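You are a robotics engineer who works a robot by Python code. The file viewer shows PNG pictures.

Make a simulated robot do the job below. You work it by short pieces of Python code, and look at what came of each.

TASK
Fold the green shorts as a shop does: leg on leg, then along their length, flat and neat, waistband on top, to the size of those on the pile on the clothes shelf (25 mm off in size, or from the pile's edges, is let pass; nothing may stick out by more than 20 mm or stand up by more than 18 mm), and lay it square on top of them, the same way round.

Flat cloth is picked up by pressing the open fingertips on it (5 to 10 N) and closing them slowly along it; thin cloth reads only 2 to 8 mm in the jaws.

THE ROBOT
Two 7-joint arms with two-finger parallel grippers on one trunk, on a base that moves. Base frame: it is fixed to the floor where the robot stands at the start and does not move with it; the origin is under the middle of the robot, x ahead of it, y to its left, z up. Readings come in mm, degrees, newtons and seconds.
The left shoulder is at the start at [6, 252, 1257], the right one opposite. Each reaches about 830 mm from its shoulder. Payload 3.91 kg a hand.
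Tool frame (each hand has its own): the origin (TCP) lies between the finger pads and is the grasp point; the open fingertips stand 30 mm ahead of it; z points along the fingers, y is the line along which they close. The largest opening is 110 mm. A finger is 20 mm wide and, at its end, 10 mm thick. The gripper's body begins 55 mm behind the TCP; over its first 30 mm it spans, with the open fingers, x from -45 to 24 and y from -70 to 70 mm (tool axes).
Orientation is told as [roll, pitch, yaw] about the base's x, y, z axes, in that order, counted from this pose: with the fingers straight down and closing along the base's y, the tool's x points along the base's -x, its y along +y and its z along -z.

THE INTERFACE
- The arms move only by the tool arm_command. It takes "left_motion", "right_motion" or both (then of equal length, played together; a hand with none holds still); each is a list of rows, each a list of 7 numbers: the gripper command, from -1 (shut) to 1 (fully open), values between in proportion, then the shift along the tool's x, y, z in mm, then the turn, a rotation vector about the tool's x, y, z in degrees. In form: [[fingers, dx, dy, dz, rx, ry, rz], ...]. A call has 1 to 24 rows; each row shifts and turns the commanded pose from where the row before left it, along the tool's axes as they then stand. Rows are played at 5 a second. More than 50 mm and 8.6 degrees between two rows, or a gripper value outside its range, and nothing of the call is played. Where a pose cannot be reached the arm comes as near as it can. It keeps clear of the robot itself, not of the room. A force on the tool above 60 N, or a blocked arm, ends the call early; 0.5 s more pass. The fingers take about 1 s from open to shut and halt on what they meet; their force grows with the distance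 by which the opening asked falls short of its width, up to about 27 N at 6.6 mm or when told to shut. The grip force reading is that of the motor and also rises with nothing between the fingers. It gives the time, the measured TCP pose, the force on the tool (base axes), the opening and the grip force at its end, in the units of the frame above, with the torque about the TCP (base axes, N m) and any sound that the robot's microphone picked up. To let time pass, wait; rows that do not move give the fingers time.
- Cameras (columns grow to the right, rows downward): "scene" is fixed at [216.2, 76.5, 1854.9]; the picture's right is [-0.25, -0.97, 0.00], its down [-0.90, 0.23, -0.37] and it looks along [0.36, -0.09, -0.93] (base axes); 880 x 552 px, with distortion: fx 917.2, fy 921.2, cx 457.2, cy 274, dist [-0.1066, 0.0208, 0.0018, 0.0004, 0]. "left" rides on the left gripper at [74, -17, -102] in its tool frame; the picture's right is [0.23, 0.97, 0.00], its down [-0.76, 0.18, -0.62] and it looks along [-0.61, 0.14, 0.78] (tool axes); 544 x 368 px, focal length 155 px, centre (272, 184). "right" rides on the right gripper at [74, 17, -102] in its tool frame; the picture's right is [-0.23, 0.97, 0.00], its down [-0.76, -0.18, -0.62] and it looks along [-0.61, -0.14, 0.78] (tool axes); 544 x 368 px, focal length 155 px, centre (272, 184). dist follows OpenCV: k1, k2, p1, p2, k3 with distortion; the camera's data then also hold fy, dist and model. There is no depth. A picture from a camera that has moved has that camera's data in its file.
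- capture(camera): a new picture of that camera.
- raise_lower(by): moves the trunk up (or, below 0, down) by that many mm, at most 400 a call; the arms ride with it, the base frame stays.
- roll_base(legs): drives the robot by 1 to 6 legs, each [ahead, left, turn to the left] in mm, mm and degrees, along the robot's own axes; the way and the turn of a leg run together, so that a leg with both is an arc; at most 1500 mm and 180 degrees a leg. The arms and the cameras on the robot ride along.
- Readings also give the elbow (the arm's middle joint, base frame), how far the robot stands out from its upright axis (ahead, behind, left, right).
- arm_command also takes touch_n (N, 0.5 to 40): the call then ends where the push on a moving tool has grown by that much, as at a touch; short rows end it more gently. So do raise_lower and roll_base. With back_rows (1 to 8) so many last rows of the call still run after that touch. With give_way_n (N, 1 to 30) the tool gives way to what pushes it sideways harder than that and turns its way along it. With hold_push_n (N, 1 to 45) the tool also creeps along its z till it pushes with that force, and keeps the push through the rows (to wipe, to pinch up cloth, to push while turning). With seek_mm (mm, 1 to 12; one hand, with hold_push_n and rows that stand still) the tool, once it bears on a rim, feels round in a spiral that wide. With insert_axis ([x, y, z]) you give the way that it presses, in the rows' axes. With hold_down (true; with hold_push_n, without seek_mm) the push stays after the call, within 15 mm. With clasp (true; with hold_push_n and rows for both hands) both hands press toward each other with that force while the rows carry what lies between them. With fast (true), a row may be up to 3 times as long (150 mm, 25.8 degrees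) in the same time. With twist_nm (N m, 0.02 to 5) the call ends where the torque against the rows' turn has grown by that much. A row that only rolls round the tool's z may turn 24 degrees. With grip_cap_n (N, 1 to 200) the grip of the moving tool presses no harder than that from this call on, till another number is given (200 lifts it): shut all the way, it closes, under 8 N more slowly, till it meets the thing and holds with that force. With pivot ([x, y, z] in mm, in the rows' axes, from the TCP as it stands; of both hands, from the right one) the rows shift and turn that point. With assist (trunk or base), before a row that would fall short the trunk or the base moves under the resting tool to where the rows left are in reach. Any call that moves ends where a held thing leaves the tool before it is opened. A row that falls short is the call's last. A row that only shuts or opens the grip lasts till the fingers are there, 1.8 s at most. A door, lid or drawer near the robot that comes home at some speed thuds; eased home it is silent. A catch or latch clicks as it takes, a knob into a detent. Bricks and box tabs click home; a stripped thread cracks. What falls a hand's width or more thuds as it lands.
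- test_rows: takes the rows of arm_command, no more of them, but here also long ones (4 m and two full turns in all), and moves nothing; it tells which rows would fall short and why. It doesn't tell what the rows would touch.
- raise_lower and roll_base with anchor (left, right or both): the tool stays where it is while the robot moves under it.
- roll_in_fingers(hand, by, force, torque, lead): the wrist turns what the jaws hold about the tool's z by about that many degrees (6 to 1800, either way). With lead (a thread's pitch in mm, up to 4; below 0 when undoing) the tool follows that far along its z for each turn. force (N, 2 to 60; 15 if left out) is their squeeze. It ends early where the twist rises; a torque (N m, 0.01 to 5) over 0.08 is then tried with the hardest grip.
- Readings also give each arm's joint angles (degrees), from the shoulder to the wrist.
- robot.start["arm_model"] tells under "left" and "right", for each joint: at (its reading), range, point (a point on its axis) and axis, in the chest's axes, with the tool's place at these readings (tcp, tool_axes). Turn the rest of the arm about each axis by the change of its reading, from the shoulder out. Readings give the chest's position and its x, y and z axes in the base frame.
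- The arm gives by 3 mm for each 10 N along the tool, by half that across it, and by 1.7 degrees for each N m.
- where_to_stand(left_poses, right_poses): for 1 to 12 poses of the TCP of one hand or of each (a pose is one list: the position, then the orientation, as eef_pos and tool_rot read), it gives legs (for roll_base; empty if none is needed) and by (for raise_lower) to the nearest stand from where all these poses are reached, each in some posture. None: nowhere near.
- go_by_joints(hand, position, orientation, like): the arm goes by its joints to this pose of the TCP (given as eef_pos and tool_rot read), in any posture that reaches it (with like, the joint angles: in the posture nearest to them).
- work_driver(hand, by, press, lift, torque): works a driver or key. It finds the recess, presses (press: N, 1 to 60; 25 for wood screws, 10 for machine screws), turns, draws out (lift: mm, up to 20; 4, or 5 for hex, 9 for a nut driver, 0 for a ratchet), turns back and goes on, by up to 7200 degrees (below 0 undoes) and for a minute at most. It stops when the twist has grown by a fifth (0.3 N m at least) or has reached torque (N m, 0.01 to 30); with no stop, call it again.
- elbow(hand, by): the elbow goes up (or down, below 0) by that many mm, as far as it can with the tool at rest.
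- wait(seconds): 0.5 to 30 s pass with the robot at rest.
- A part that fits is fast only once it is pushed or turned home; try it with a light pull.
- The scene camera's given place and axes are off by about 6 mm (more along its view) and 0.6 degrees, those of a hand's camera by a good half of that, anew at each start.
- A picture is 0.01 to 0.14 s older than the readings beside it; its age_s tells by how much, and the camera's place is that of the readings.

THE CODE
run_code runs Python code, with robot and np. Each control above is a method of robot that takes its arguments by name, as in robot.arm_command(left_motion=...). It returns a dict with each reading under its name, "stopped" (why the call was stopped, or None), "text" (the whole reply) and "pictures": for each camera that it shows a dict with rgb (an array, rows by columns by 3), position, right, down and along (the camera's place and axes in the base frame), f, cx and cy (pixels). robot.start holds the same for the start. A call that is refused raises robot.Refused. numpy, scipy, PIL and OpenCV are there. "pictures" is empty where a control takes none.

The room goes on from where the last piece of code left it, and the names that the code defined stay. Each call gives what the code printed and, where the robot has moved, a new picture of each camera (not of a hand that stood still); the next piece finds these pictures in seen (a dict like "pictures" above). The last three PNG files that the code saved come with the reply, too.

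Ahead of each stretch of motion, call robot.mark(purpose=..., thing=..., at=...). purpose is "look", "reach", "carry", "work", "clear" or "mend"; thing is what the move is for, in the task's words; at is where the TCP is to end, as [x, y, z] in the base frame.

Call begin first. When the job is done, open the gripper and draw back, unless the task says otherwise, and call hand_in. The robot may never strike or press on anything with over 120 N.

Request:
begin()

```text
The code runs in /workdir/runs/start0.
time: 0.0
left_eef_pos: [496.6, 251.0, 935.0]
left_tool_rot: [0.0, 0.5, 0.1]
left_force: [0.0, 0.0, 0.0]
left_wrist_torque: [0.0, 0.0, 0.0]
left_opening: 109.9
left_grasp_force: 0.1
left_joint angles: [54.6, 30.9, -43.7, 85.9, 51.6, -104.3, 35.0]
left_elbow: [236.0, 404.9, 1070.1]
right_eef_pos: [382.3, -196.0, 942.8]
right_tool_rot: [-0.2, 0.4, 0.0]
right_force: [0.0, 0.0, 0.0]
right_wrist_torque: [0.0, 0.0, 0.0]
right_opening: 109.9
right_grasp_force: 0.1
right_joint angles: [67.8, 44.5, -75.4, 113.5, -111.8, 92.1, -114.1]
right_elbow: [233.0, -465.0, 1133.8]
trunk travel left (down, up): [-511.0, 4.0]
robot x, y, heading: [-0.8, 0.3, -0.0]
stands out: [550.0, 280.0, 490.0, 540.0]
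chest position: [-13.9, 0.0, 1260.0]
chest axes: [[0.9905, 0.0, -0.1372], [0.0, 1.0, 0.0], [0.1372, 0.0, 0.9905]]
at 0 s; pictures: scene, right, left
```

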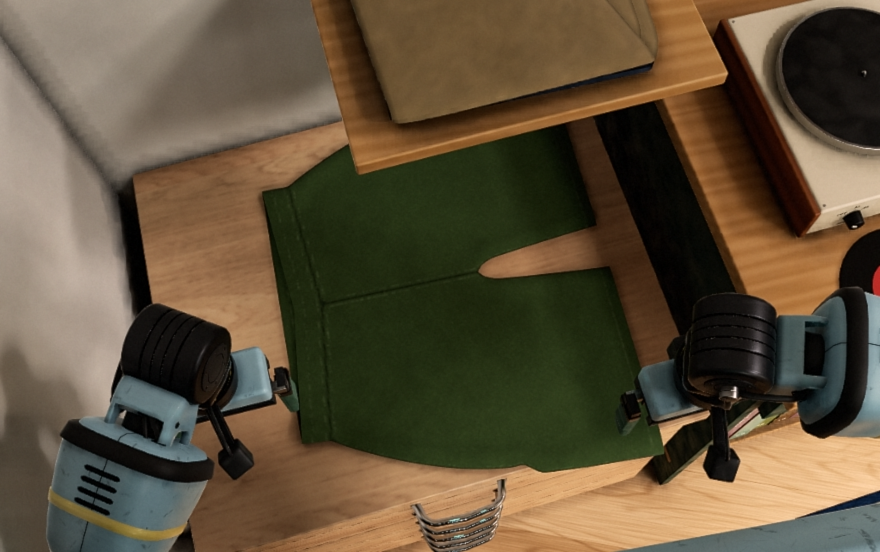

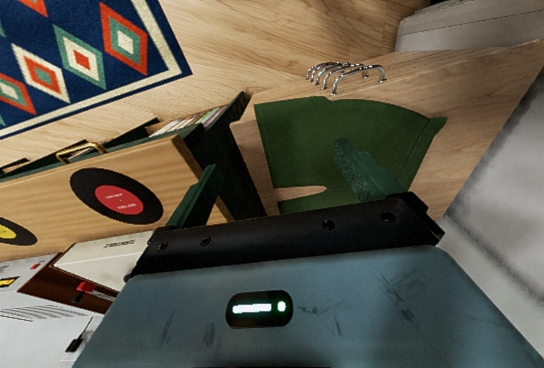

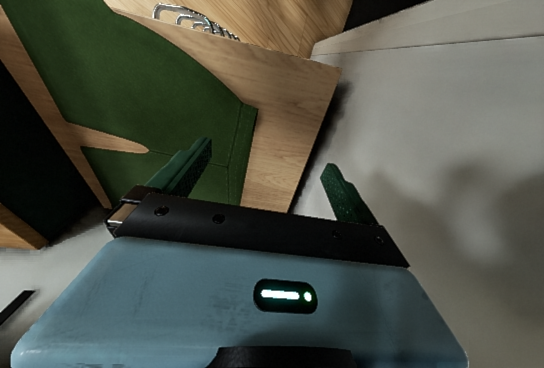

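```python
import cv2, json
from PIL import Image
s=robot.start
for k,v in s.items():
    if k not in('pictures','text'): print(k,v)
for c,p in s['pictures'].items():
    print(c,{k:v for k,v in p.items() if k!='rgb'})
def save(im,name,z=1,crop=None,gam=1.0):
    a=im
    if crop: a=a[crop[1]:crop[3],crop[0]:crop[2]]
    if gam!=1: a=(255*(a/255.)**gam).astype(np.uint8)
    a=cv2.resize(a,None,fx=z,fy=z,interpolation=cv2.INTER_CUBIC)
    Image.fromarray(a).save(name)
P0=s['pictures']
save(P0['scene']['rgb'],'a.png',2,gam=0.7)
save(P0['left']['rgb'],'b.png',3,gam=0.7)
save(P0['right']['rgb'],'c.png',3,gam=0.7)
```

```text
stopped None
time 0.0
left_eef_pos [496.6, 251.0, 935.0]
left_tool_rot [0.0, 0.5, 0.1]
left_force [0.0, 0.0, 0.0]
left_wrist_torque [0.0, 0.0, 0.0]
left_opening 109.9
left_grasp_force 0.1
left_joint angles [54.6, 30.9, -43.7, 85.9, 51.6, -104.3, 35.0]
left_elbow [236.0, 404.9, 1070.1]
right_eef_pos [382.3, -196.0, 942.8]
right_tool_rot [-0.2, 0.4, 0.0]
right_force [0.0, 0.0, 0.0]
right_wrist_torque [0.0, 0.0, 0.0]
right_opening 109.9
right_grasp_force 0.1
right_joint angles [67.8, 44.5, -75.4, 113.5, -111.8, 92.1, -114.1]
right_elbow [233.0, -465.0, 1133.8]
trunk travel left (down, up) [-511.0, 4.0]
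robot x, y, heading [-0.8, 0.3, -0.0]
stands out [550.0, 280.0, 490.0, 540.0]
chest position [-13.9, 0.0, 1260.0]
chest axes [[0.9905, 0.0, -0.1372], [0.0, 1.0, 0.0], [0.1372, 0.0, 0.9905]]
arm_model {'left': {'at': [54.57, 30.88, -43.74, 85.91, 51.56, -104.25, 35.01], 'range': [[-66.0, 170.0], [-23.0, 147.0], [-147.0, 147.0], [2.0, 144.0], [-164.0, 164.0], [-115.0, 115.0], [-172.0, 172.0]], 'point': [[20.0, 182.0, 0.0], [20.0, 252.0, 0.0], [89.8, 303.2, -49.7], [274.0, 405.0, -154.1], [367.7, 367.1, -135.7], [525.6, 251.1, -63.3], [532.7, 251.1, -117.9]], 'axis': [[0.0, -1.0, 0.0], [0.5797, 0.0, 0.8148], [-0.6993, -0.5132, 0.4975], [-0.0986, -0.6201, -0.7783], [-0.756, 0.5552, -0.3466], [-0.5681, -0.8196, -0.0737], [-0.1288, 0.0001, 0.9917]], 'slides': [False, False, False, False, False, False, False], 'tcp': [550.1, 251.0, -251.7], 'tool_axes': [[-0.9917, -0.001, -0.1288], [-0.001, 1.0, -0.0003], [0.1288, -0.0001, -0.9917]]}, 'right': {'at': [67.78, 44.52, -75.36, 113.5, -111.84, 92.12, -114.12], 'range': [[-66.0, 170.0], [-23.0, 147.0], [-147.0, 147.0], [2.0, 144.0], [-164.0, 164.0], [-115.0, 115.0], [-172.0, 172.0]], 'point': [[20.0, -182.0, 0.0], [20.0, -252.0, 0.0], [85.9, -322.0, -26.9], [261.4, -464.6, -90.4], [327.5, -386.0, -89.6], [411.2, -195.4, -71.4], [418.3, -195.6, -126.0]], 'axis': [[0.0, -1.0, 0.0], [-0.3782, 0.0, -0.9257], [0.6601, -0.7011, -0.2697], [0.2019, -0.1802, 0.9627], [0.4003, 0.9123, 0.0868], [-0.9048, 0.4085, -0.1202], [0.1302, -0.0033, -0.9915]], 'slides': [False, False, False, False, False, False, False], 'tcp': [435.9, -196.1, -259.8], 'tool_axes': [[-0.9915, -0.0002, -0.1302], [0.0002, 1.0, -0.0033], [0.1302, -0.0033, -0.9915]]}}
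scene {'position': array([ 216.2,   76.5, 1854.9]), 'right': array([-0.2477, -0.9688,  0.    ]), 'down': array([-0.8995,  0.23  , -0.3715]), 'along': array([ 0.3599, -0.092 , -0.9284]), 'f': 917.2, 'cx': 457.2, 'cy': 274.0, 'fy': 921.2, 'dist': array([-0.1066,  0.0208,  0.0018,  0.0004,  0.    ]), 'model': 'radial', 'age_s': 0.116}
right {'position': array([ 310.3, -178.7, 1044.8]), 'right': array([ 0.2268,  0.9739, -0.0044]), 'down': array([ 0.7654, -0.1754,  0.6193]), 'along': array([ 0.6023, -0.1438, -0.7852]), 'f': 154.9, 'cx': 272.0, 'cy': 184.0, 'age_s': 0.119}
left {'position': array([ 423.7,  234.3, 1038.8]), 'right': array([-0.2281,  0.9736,  0.0018]), 'down': array([0.7659, 0.1783, 0.6178]), 'along': array([ 0.6012,  0.1423, -0.7863]), 'f': 154.9, 'cx': 272.0, 'cy': 184.0, 'age_s': 0.104}
at 0 s; pictures: a.png, b.png, c.png
```

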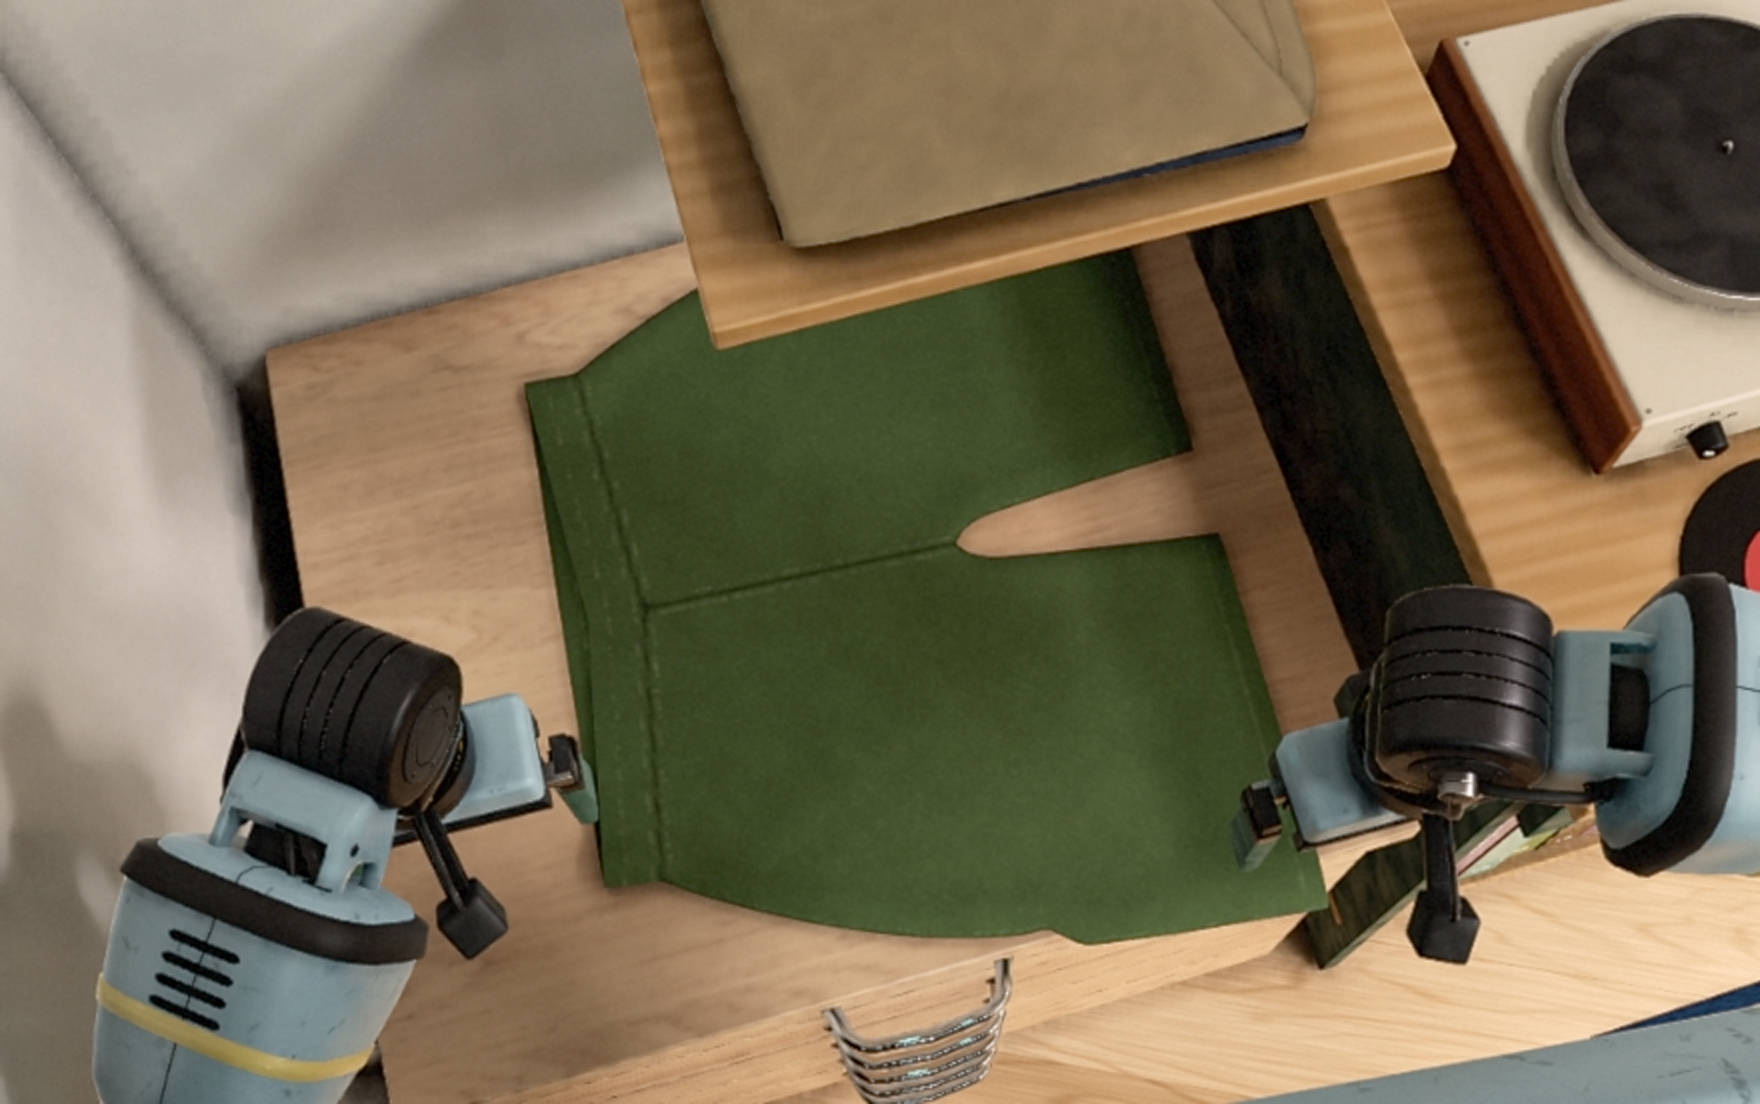

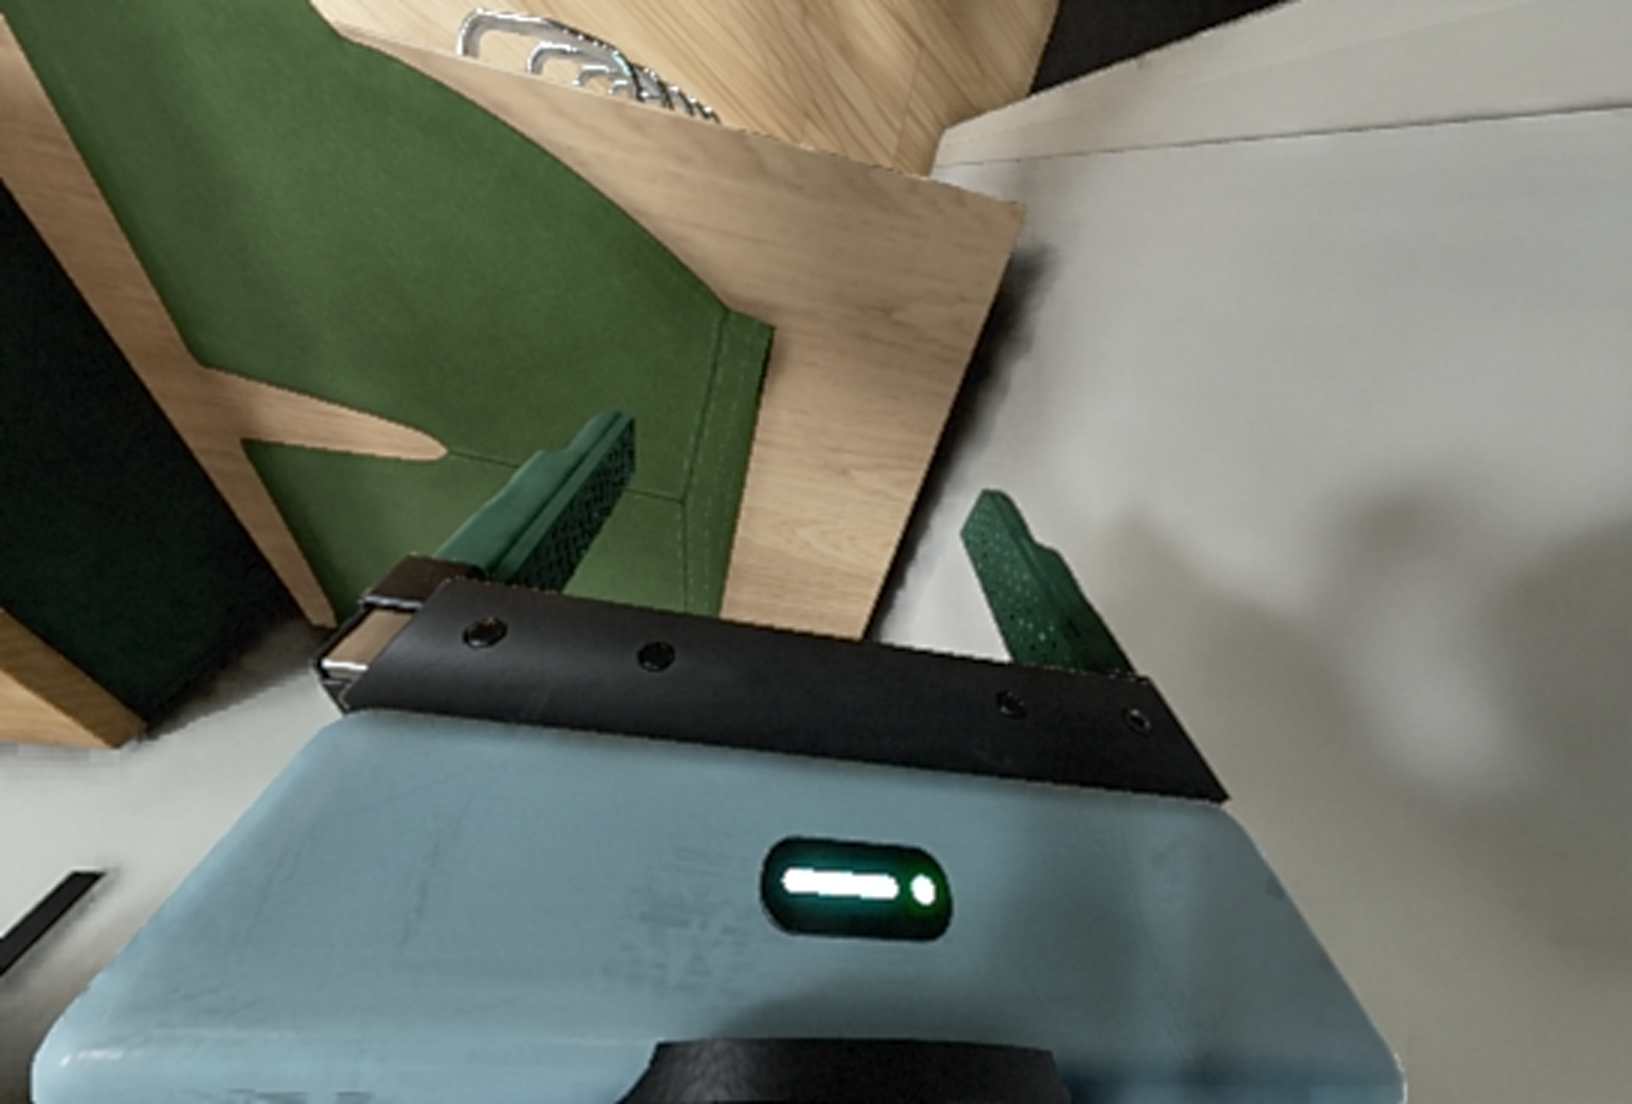

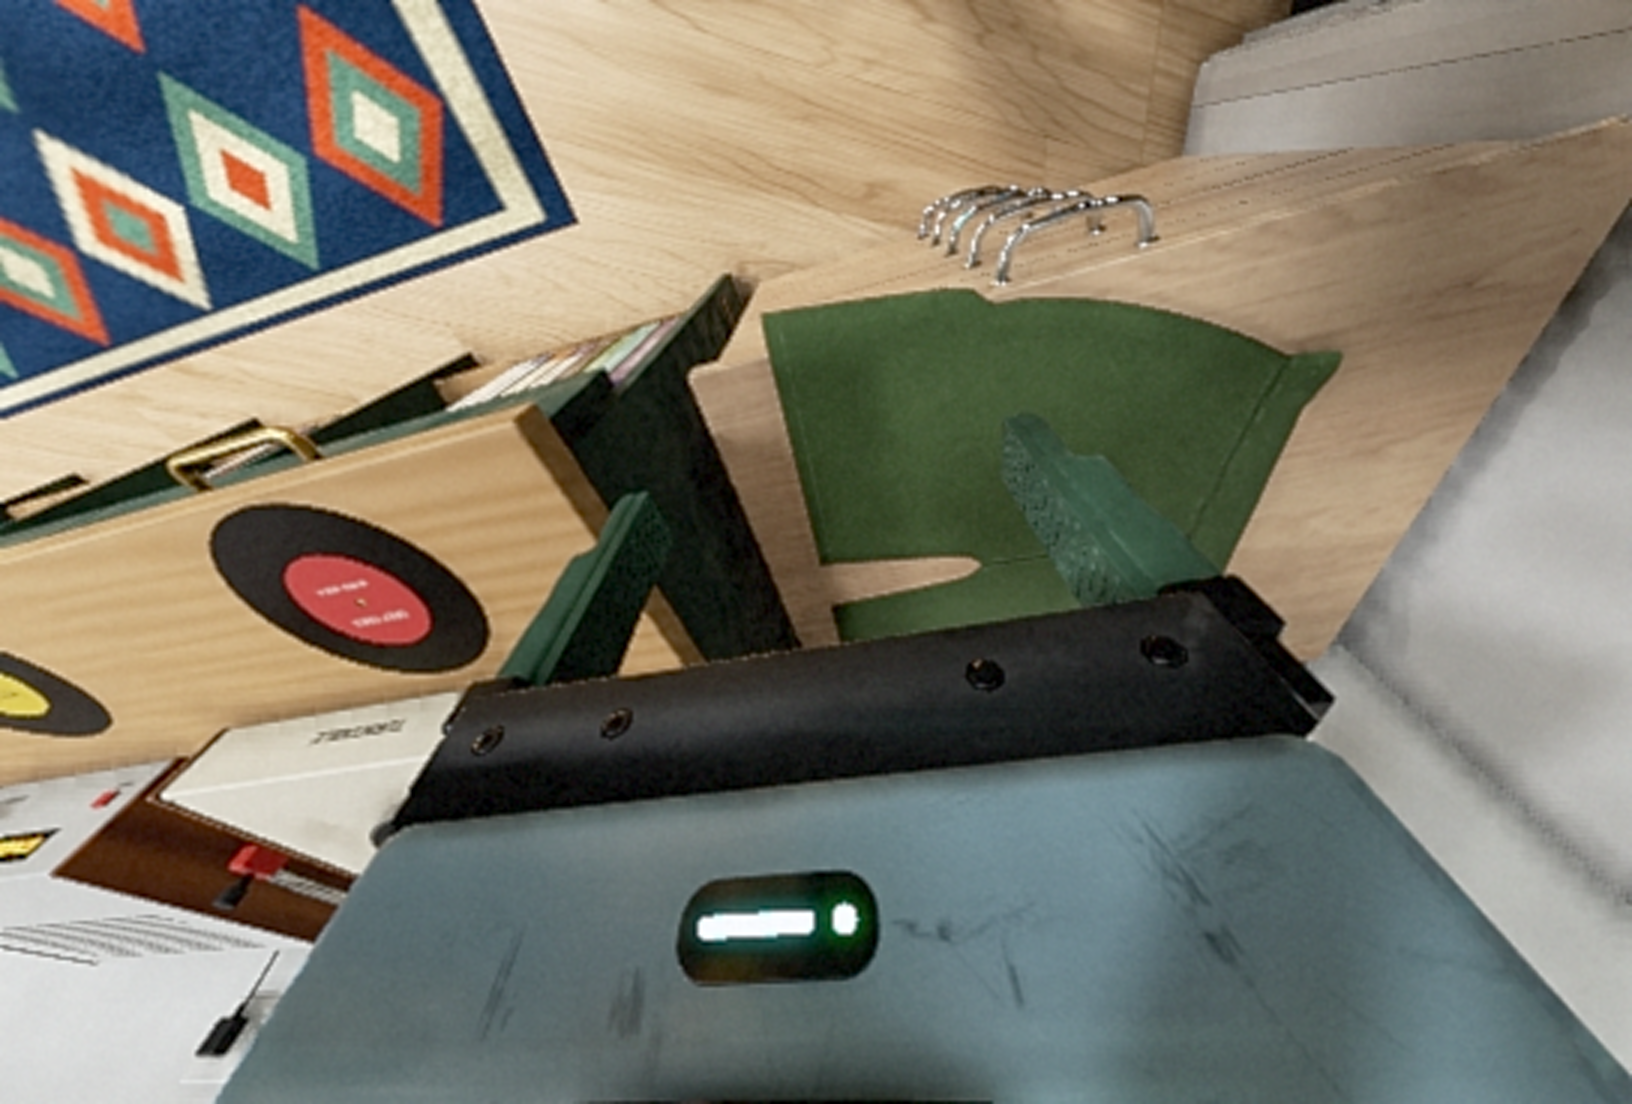

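```python
def ray(p,u,v):
    if 'dist' in p:
        K=np.array([[p['f'],0,p['cx']],[0,p['fy'],p['cy']],[0,0,1]])
        x,y=cv2.undistortPoints(np.array([[[u,v]]],float),K,np.array(p['dist']))[0,0]
    else: x,y=(u-p['cx'])/p['f'],(v-p['cy'])/p['f']
    d=np.array(p['along'])+x*np.array(p['right'])+y*np.array(p['down'])
    return np.array(p['position'],float),d/np.linalg.norm(d)
def onz(p,u,v,z):
    o,d=ray(p,u,v); return o+d*(z-o[2])/d[2]
def tri(obs):
    A=np.zeros((3,3));b=np.zeros(3);R=[ray(*o) for o in obs]
    for o,d in R:
        M=np.eye(3)-np.outer(d,d);A+=M;b+=M@o
    X=np.linalg.solve(A,b)
    return X.round(1),[round(float(np.linalg.norm(np.cross(X-o,d))),1) for o,d in R]
def proj(p,X):
    X=np.atleast_2d(X)-p['position']
    x=X@p['right']/(X@p['along']);y=X@p['down']/(X@p['along'])
    if 'dist' in p:
        k1,k2,p1,p2,k3=p['dist'];r=x*x+y*y;f=1+k1*r+k2*r*r
        x,y=x*f+2*p1*x*y+p2*(r+2*x*x),y*f+p1*(r+2*y*y)+2*p2*x*y
        return np.c_[x*p['f']+p['cx'],y*p['fy']+p['cy']]
    return np.c_[x*p['f']+p['cx'],y*p['f']+p['cy']]
S,L,Rr=P0['scene'],P0['left'],P0['right']
def e(p,u,v,z): return (p,(u+.5)/z-.5,(v+.5)/z-.5)
pts={'waistnear':[(605,886),(773,327),(1341,352)],'crotch':[(957,543),(447,452),(981,565)],'nearin':[(1220,535),(200,364),(820,564)],'farin':[(1192,450),(241,438),(833,605)],'nearout':[(1326,907),None,(763,314)],'seam':[(646,607),(684,499),None],'wb':[(662,880),(726,308),(1290,356)],'notch':[(1053,930),(350,40),(994,301)]}
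for k,v in pts.items():
    obs=[e(p,*q,z) for p,q,z in zip((S,L,Rr),v,(2,3,3)) if q]
    print(k,tri(obs))
```

```text
waistnear (array([511.8, 219. , 635.9]), [6.6, 4.9, 1.9])
crotch (array([696.9, -72.4, 620.6]), [6.8, 6.4, 1.2])
nearin (array([ 656.6, -260.5,  617.5]), [7.1, 6.5, 3.3])
farin (array([ 725.8, -259.6,  619.2]), [7.7, 6.6, 3.8])
nearout (array([ 364.4, -229.3,  705.9]), [1.9, 1.9])
seam (array([701.9, 155.1, 620.4]), [3.9, 3.9])
wb (array([507.1, 181. , 633.5]), [6.7, 5.0, 1.8])
notch (array([412.8, -61.8, 620.3]), [9.3, 6.8, 4.8])
at 0 s; pictures: none, as the robot has not moved
```

```python
def top(p,z,xr=(330,1100),yr=(-420,560),sc=1.5,name='top.png',gam=0.7,grid=50,marks=()):
    xs=np.arange(xr[1],xr[0],-1/sc);ys=np.arange(yr[1],yr[0],-1/sc)
    X,Y=np.meshgrid(xs,ys,indexing='ij')
    W=np.c_[X.ravel(),Y.ravel(),np.full(X.size,z)]
    uv=proj(p,W); uv[((W-p['position'])@p['along'])<1]=-99
    uv=uv.reshape(*X.shape,2).astype(np.float32)
    im=cv2.remap(p['rgb'],uv[...,0],uv[...,1],cv2.INTER_CUBIC)
    im=(255*(im/255.)**gam).astype(np.uint8)
    if grid:
        ov=im.copy()
        for x in range(int(np.ceil(xr[0]/grid))*grid,xr[1],grid):
            r=int(round((xr[1]-x)*sc));cv2.line(ov,(0,r),(im.shape[1],r),(255,255,255),1);cv2.putText(im,str(x),(2,r-2),0,0.45,(255,255,0),1);cv2.putText(ov,str(x),(2,r-2),0,0.45,(255,255,0),1)
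        for y in range(int(np.ceil(yr[0]/grid))*grid,yr[1],grid):
            c=int(round((yr[1]-y)*sc));cv2.line(ov,(c,0),(c,im.shape[0]),(255,255,255),1);cv2.putText(im,str(y),(c+2,12),0,0.45,(255,255,0),1);cv2.putText(ov,str(y),(c+2,12),0,0.45,(255,255,0),1)
        im=cv2.addWeighted(im,0.75,ov,0.25,0)
    for m in marks: cv2.circle(im,(int((yr[1]-m[1])*sc),int((xr[1]-m[0])*sc)),4,(255,0,0),1)
    if name: Image.fromarray(im).save(name)
    return im
top(S,622,name='a.png');top(L,622,name='b.png',sc=1);top(Rr,622,name='c.png',sc=1)
for k,q in dict(wfar=(526,383),wbfar=(580,373),wnear=(605,886),wbnear=(662,880),crotch=(957,543),seam=(646,607),nearin=(1220,535),farin=(1192,450),nearout=(1326,907),notch=(1053,930),notch2=(1085,944),farhem=(1133,250),farside=(697,290),tBL=(266,352),tB2=(684,243),tR=(1187,237),tR2=(1358,670)).items():
    print(k,onz(*e(S,*q,2),622).round(0))
for z in (900,1000,1100,1200):
    print(z,[onz(*e(S,*q,2),z).round(0)[:2] for q in [(716,334),(1455,145),(790,246),(1308,122),(622,0),(1388,0)]])
```

```text
wfar [897. 206. 622.]
wbfar [895. 165. 622.]
wnear [508. 219. 622.]
wbnear [503. 180. 622.]
crotch [691. -76. 622.]
seam [698. 152. 622.]
nearin [ 649. -264.  622.]
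farin [ 719. -264.  622.]
nearout [ 373. -251.  622.]
notch [405. -67. 622.]
notch2 [391. -86. 622.]
farhem [ 894. -272.  622.]
farside [943.  64. 622.]
tBL [975. 397. 622.]
tB2 [986.  65. 622.]
tR [ 895. -316.  622.]
tR2 [ 527. -327.  622.]
900 [array([747.,  62.]), array([ 765., -412.]), array([795.,   6.]), array([ 803., -327.]), array([1002.,   71.]), array([ 881., -410.])]
1000 [array([691.,  63.]), array([ 708., -361.]), array([734.,  14.]), array([ 742., -285.]), array([920.,  72.]), array([ 811., -359.])]
1100 [array([636.,  65.]), array([ 650., -310.]), array([673.,  21.]), array([ 680., -243.]), array([837.,  72.]), array([ 742., -308.])]
1200 [array([580.,  67.]), array([ 593., -259.]), array([613.,  28.]), array([ 619., -200.]), array([755.,  73.]), array([ 672., -257.])]
at 0 s; pictures: a.png, b.png, c.png
```

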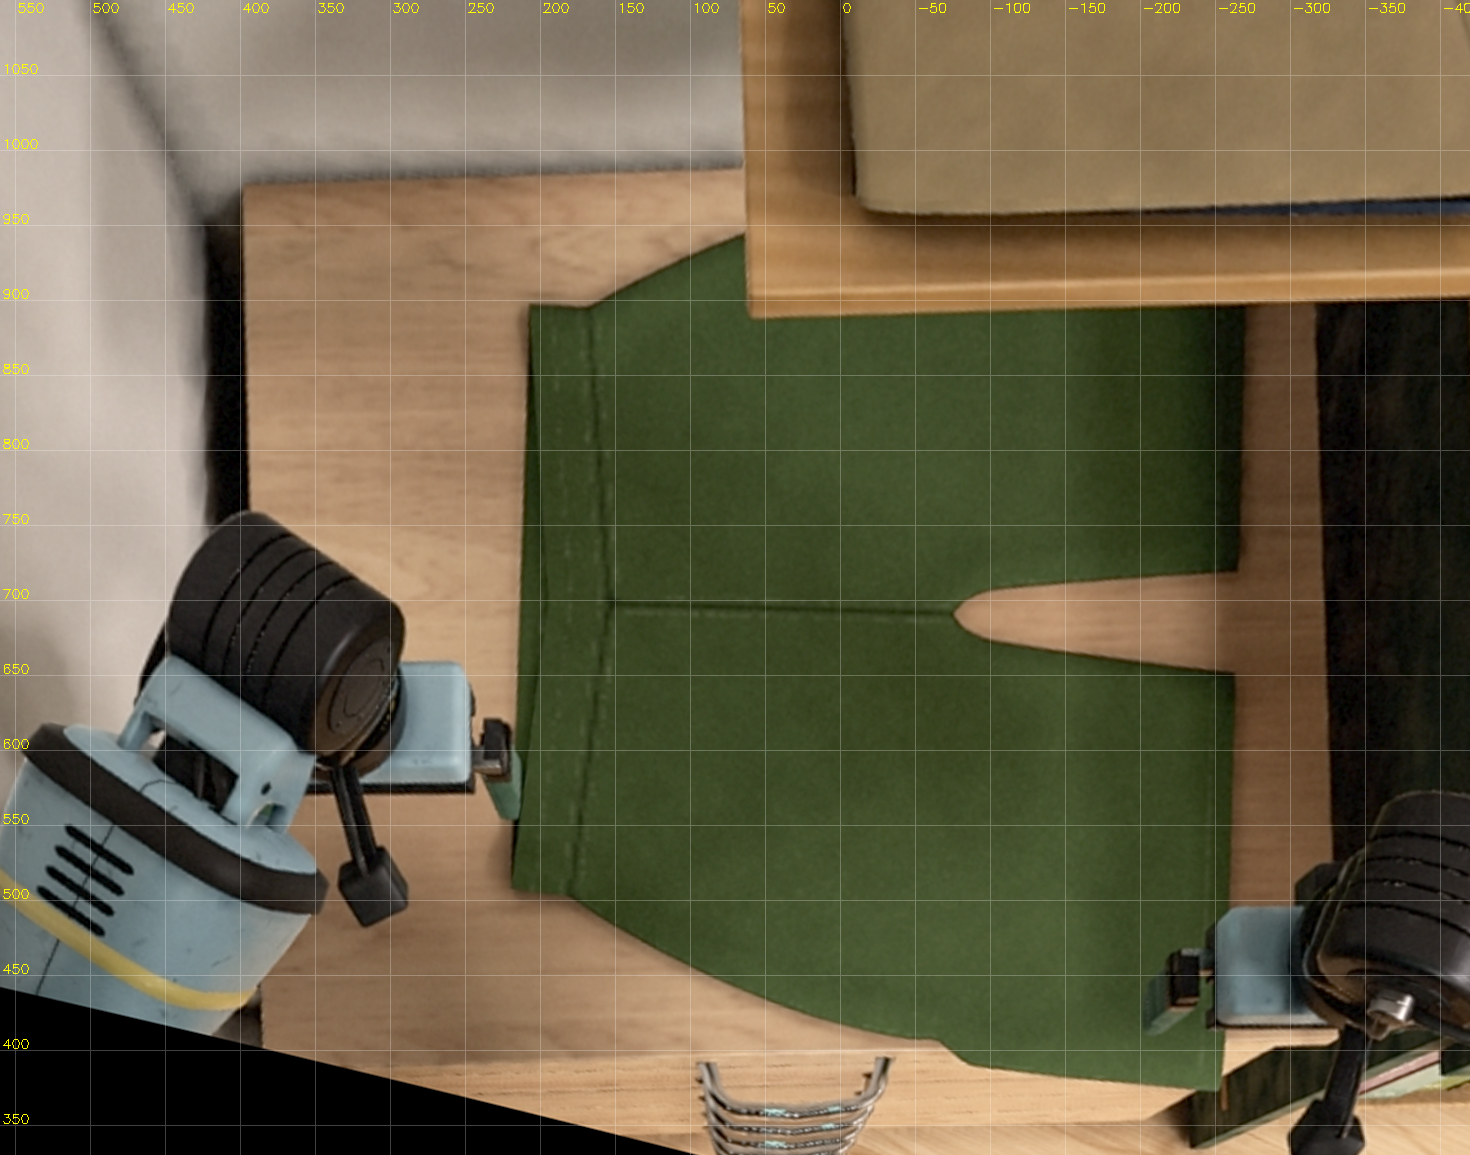

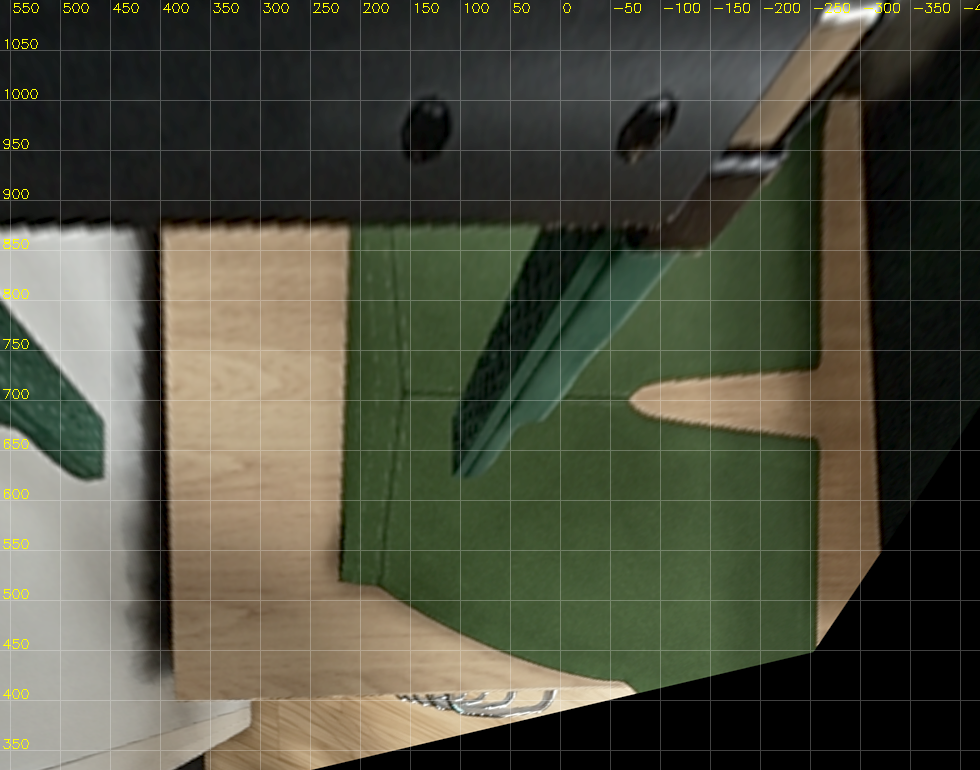

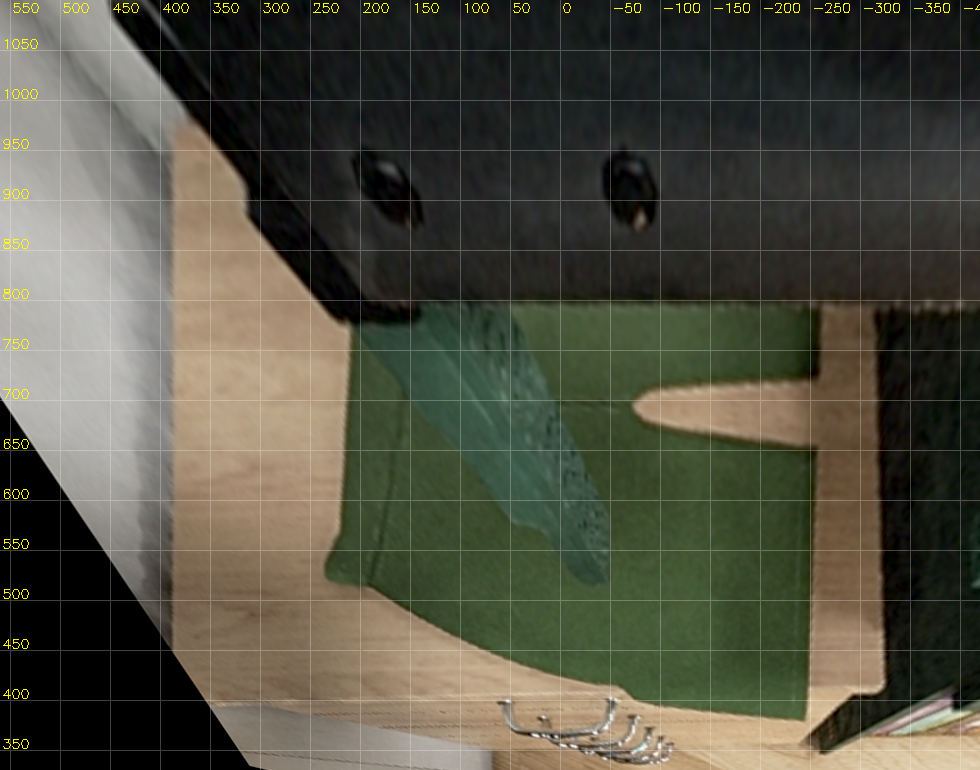

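```python
caps=[robot.capture(camera='scene') for i in range(4)]
print(caps[0].keys())
av=np.mean([c['pictures']['scene']['rgb'] for c in caps],0).astype(np.uint8)
S1=dict(S);S1['rgb']=av
save(av,'a.png',4,crop=(300,0,740,190),gam=0.7)
save(av,'b.png',4,crop=(280,380,700,520),gam=0.6)
top(S1,1030,xr=(620,950),yr=(-400,120),sc=3,name='c.png')
```

```text
dict_keys(['stopped', 'text', 'taken', 'pictures'])
at 0 s; pictures: a.png, b.png, c.png
```

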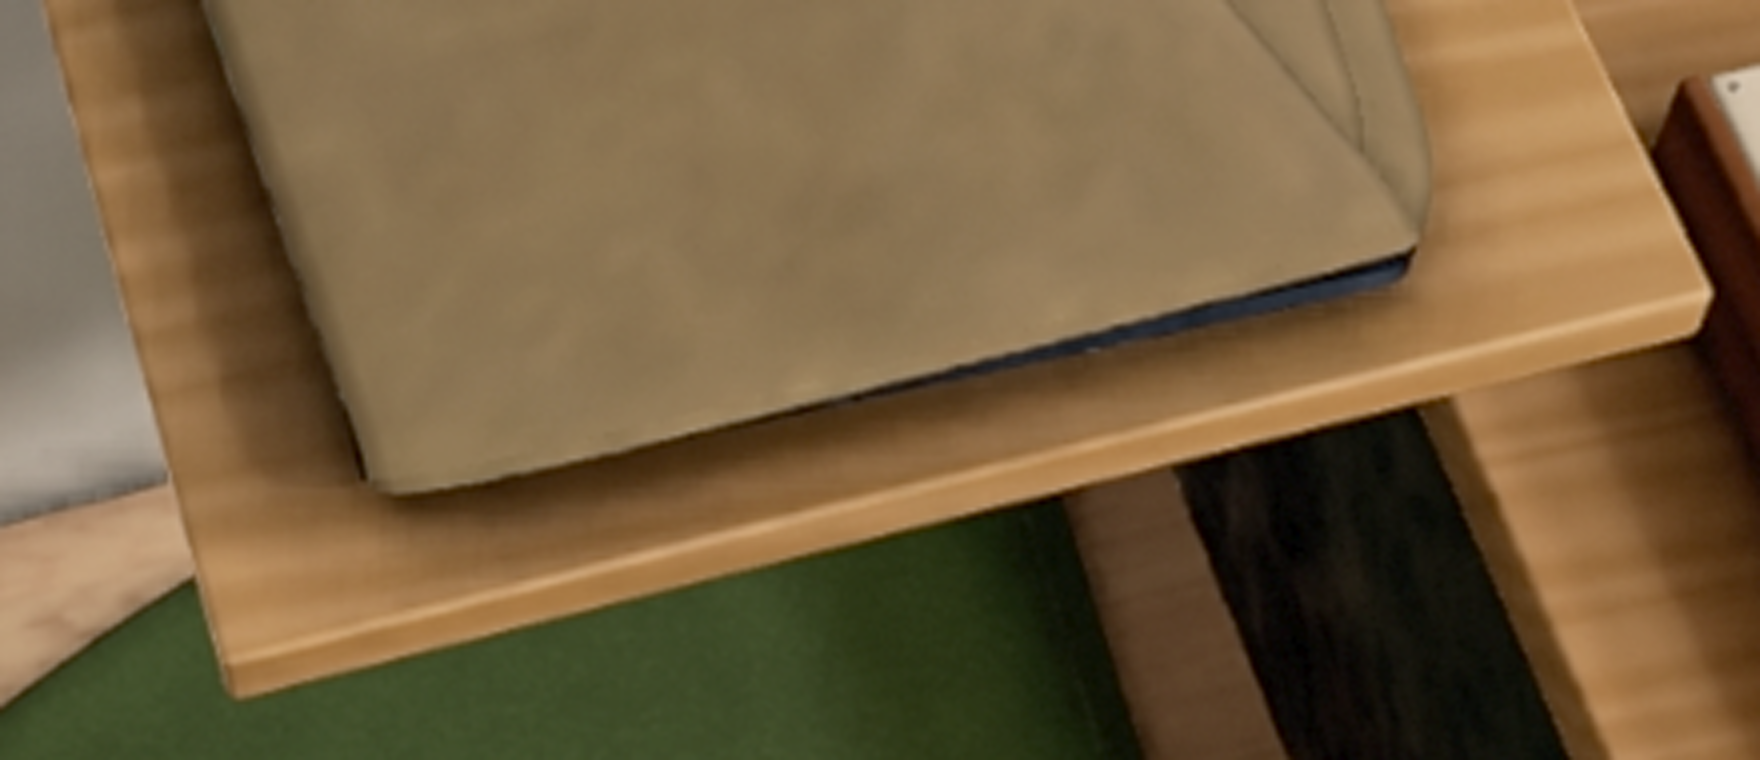

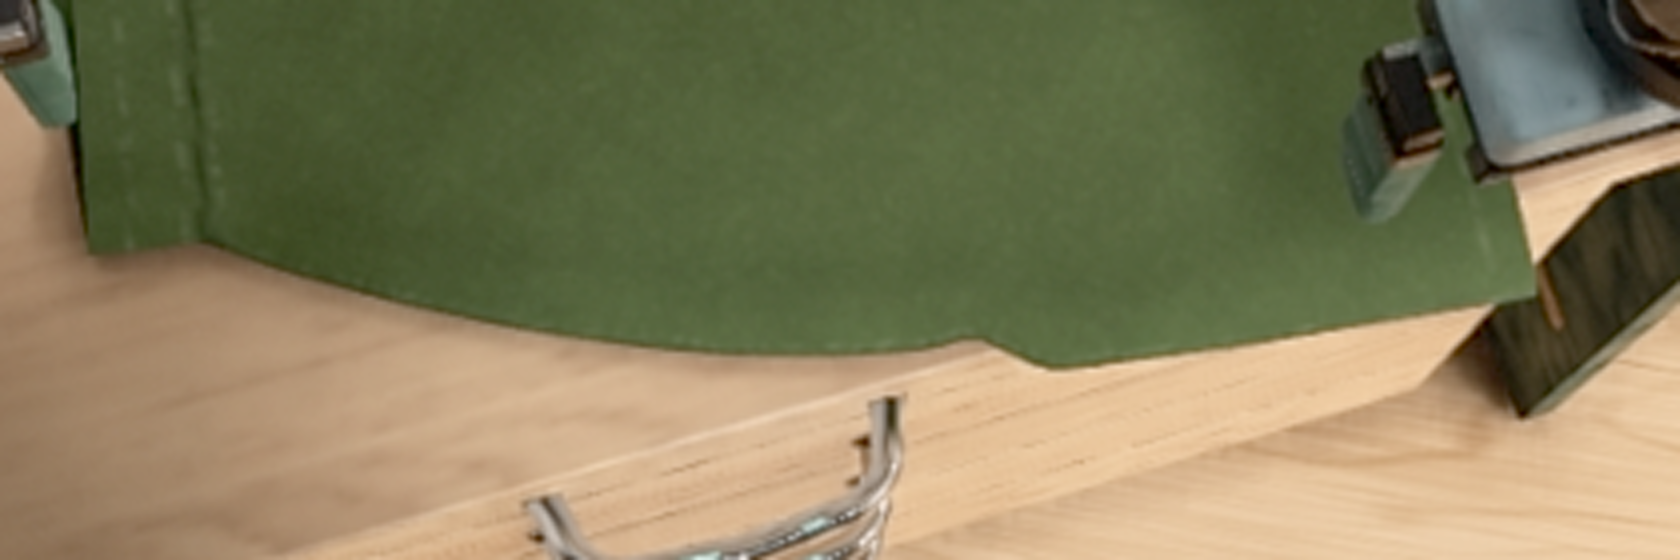

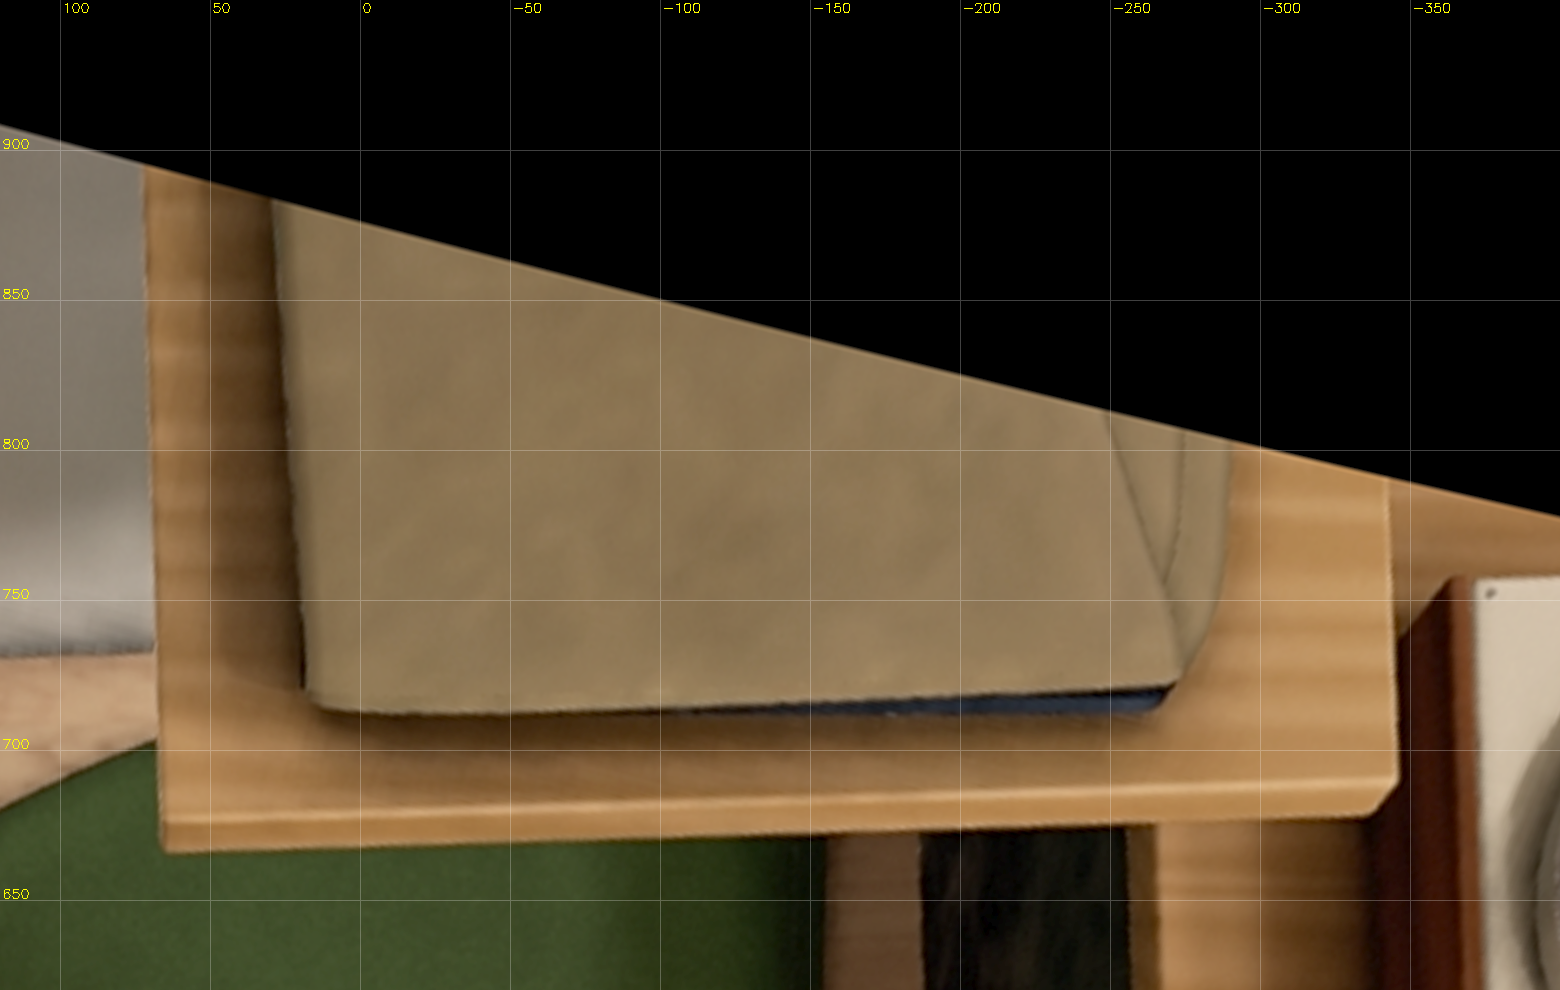

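```python
for q in [(935,170),(945,130),(1030,95),(1055,5)]: print('L floor',q,onz(*e(L,*q,3),0).round(0))
for q in [(1185,155),(1200,62),(1290,15),(1195,107),(730,275),(578,222)]: print('R floor',q,onz(*e(Rr,*q,3),0).round(0))
def vline(p,qs,z):
    for q in qs:
        o,d=ray(*e(p,*q,z)); print(q,o.round(0),d.round(3),'az',np.degrees(np.arctan2(d[1],d[0])).round(1))
vline(L,[(940,165),(1300,135),(1632,108),(945,130),(1290,0)],3)
vline(Rr,[(1195,107),(1632,32),(1200,62),(1300,10),(1550,0)],3)
vline(S,[(0,65),(120,225),(240,385)],2)
vline(Rr,[(1345,648),(1632,905)],3)
print('cab corner',tri([e(S,1312,203,2),e(L,147,728,3)]))
print('rec',tri([e(S,1760,560,2),e(Rr,362,600,3)]))
print('player',tri([e(S,1603,473,2),e(Rr,510,690,3)]))
print('table FL',tri([e(L,1025,205,3),e(Rr,1632,125,3)]), 'BR', onz(*e(L,335,628,3),622),'FR',onz(*e(Rr,690,370,3),622))
save(P0['left']['rgb'],'a.png',6,crop=(0,170,180,368),gam=0.6)
def T(v): print(v['text'])
T(robot.test_rows(left_motion=[[1,0,0,0,0,0,0]]))
```

```text
L floor (935, 170) [353. 429.   0.]
L floor (945, 130) [301. 426.   0.]
L floor (1030, 95) [231. 542.   0.]
L floor (1055, 5) [136. 530.   0.]
R floor (1185, 155) [410. 437.   0.]
R floor (1200, 62) [296. 432.   0.]
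R floor (1290, 15) [274. 550.   0.]
R floor (1195, 107) [350. 438.   0.]
R floor (730, 275) [ 403. -379.    0.]
R floor (578, 222) [ 259. -622.    0.]
(940, 165) [ 424.  234. 1039.] [-0.074  0.189 -0.979] az 111.4
(1300, 135) [ 424.  234. 1039.] [-0.191  0.585 -0.788] az 108.1
(1632, 108) [ 424.  234. 1039.] [-0.238  0.751 -0.615] az 107.6
(945, 130) [ 424.  234. 1039.] [-0.115  0.18  -0.977] az 122.6
(1290, 0) [ 424.  234. 1039.] [-0.292  0.496 -0.818] az 120.5
(1195, 107) [ 310. -179. 1045.] [ 0.032  0.508 -0.861] az 86.3
(1632, 32) [ 310. -179. 1045.] [ 0.061  0.763 -0.644] az 85.4
(1200, 62) [ 310. -179. 1045.] [-0.012  0.505 -0.863] az 91.3
(1300, 10) [ 310. -179. 1045.] [-0.03   0.578 -0.815] az 93.0
(1550, 0) [ 310. -179. 1045.] [ 0.022  0.723 -0.69 ] az 88.2
(0, 65) [ 216.   76. 1855.] [ 0.633  0.299 -0.714] az 25.3
(120, 225) [ 216.   76. 1855.] [ 0.57   0.268 -0.777] az 25.2
(240, 385) [ 216.   76. 1855.] [ 0.498  0.233 -0.835] az 25.0
(1345, 648) [ 310. -179. 1045.] [ 0.666  0.607 -0.434] az 42.4
(1632, 905) [ 310. -179. 1045.] [ 0.733  0.664 -0.15 ] az 42.2
cab corner (array([ 860.3, -300.3,  804.4]), [76.9, 76.9])
rec (array([ 472.8, -543.5,  807.3]), [11.9, 11.9])
player (array([ 545. , -452.6,  843. ]), [10.4, 10.4])
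table FL (array([402.3, 389.6, 597.9]), [5.2, 5.2]) BR [1005.74476874 -273.50019228  622.        ] FR [ 408.56744986 -318.91852209  622.        ]
every row is in reach
at 0 s; pictures: scene, a.png
```

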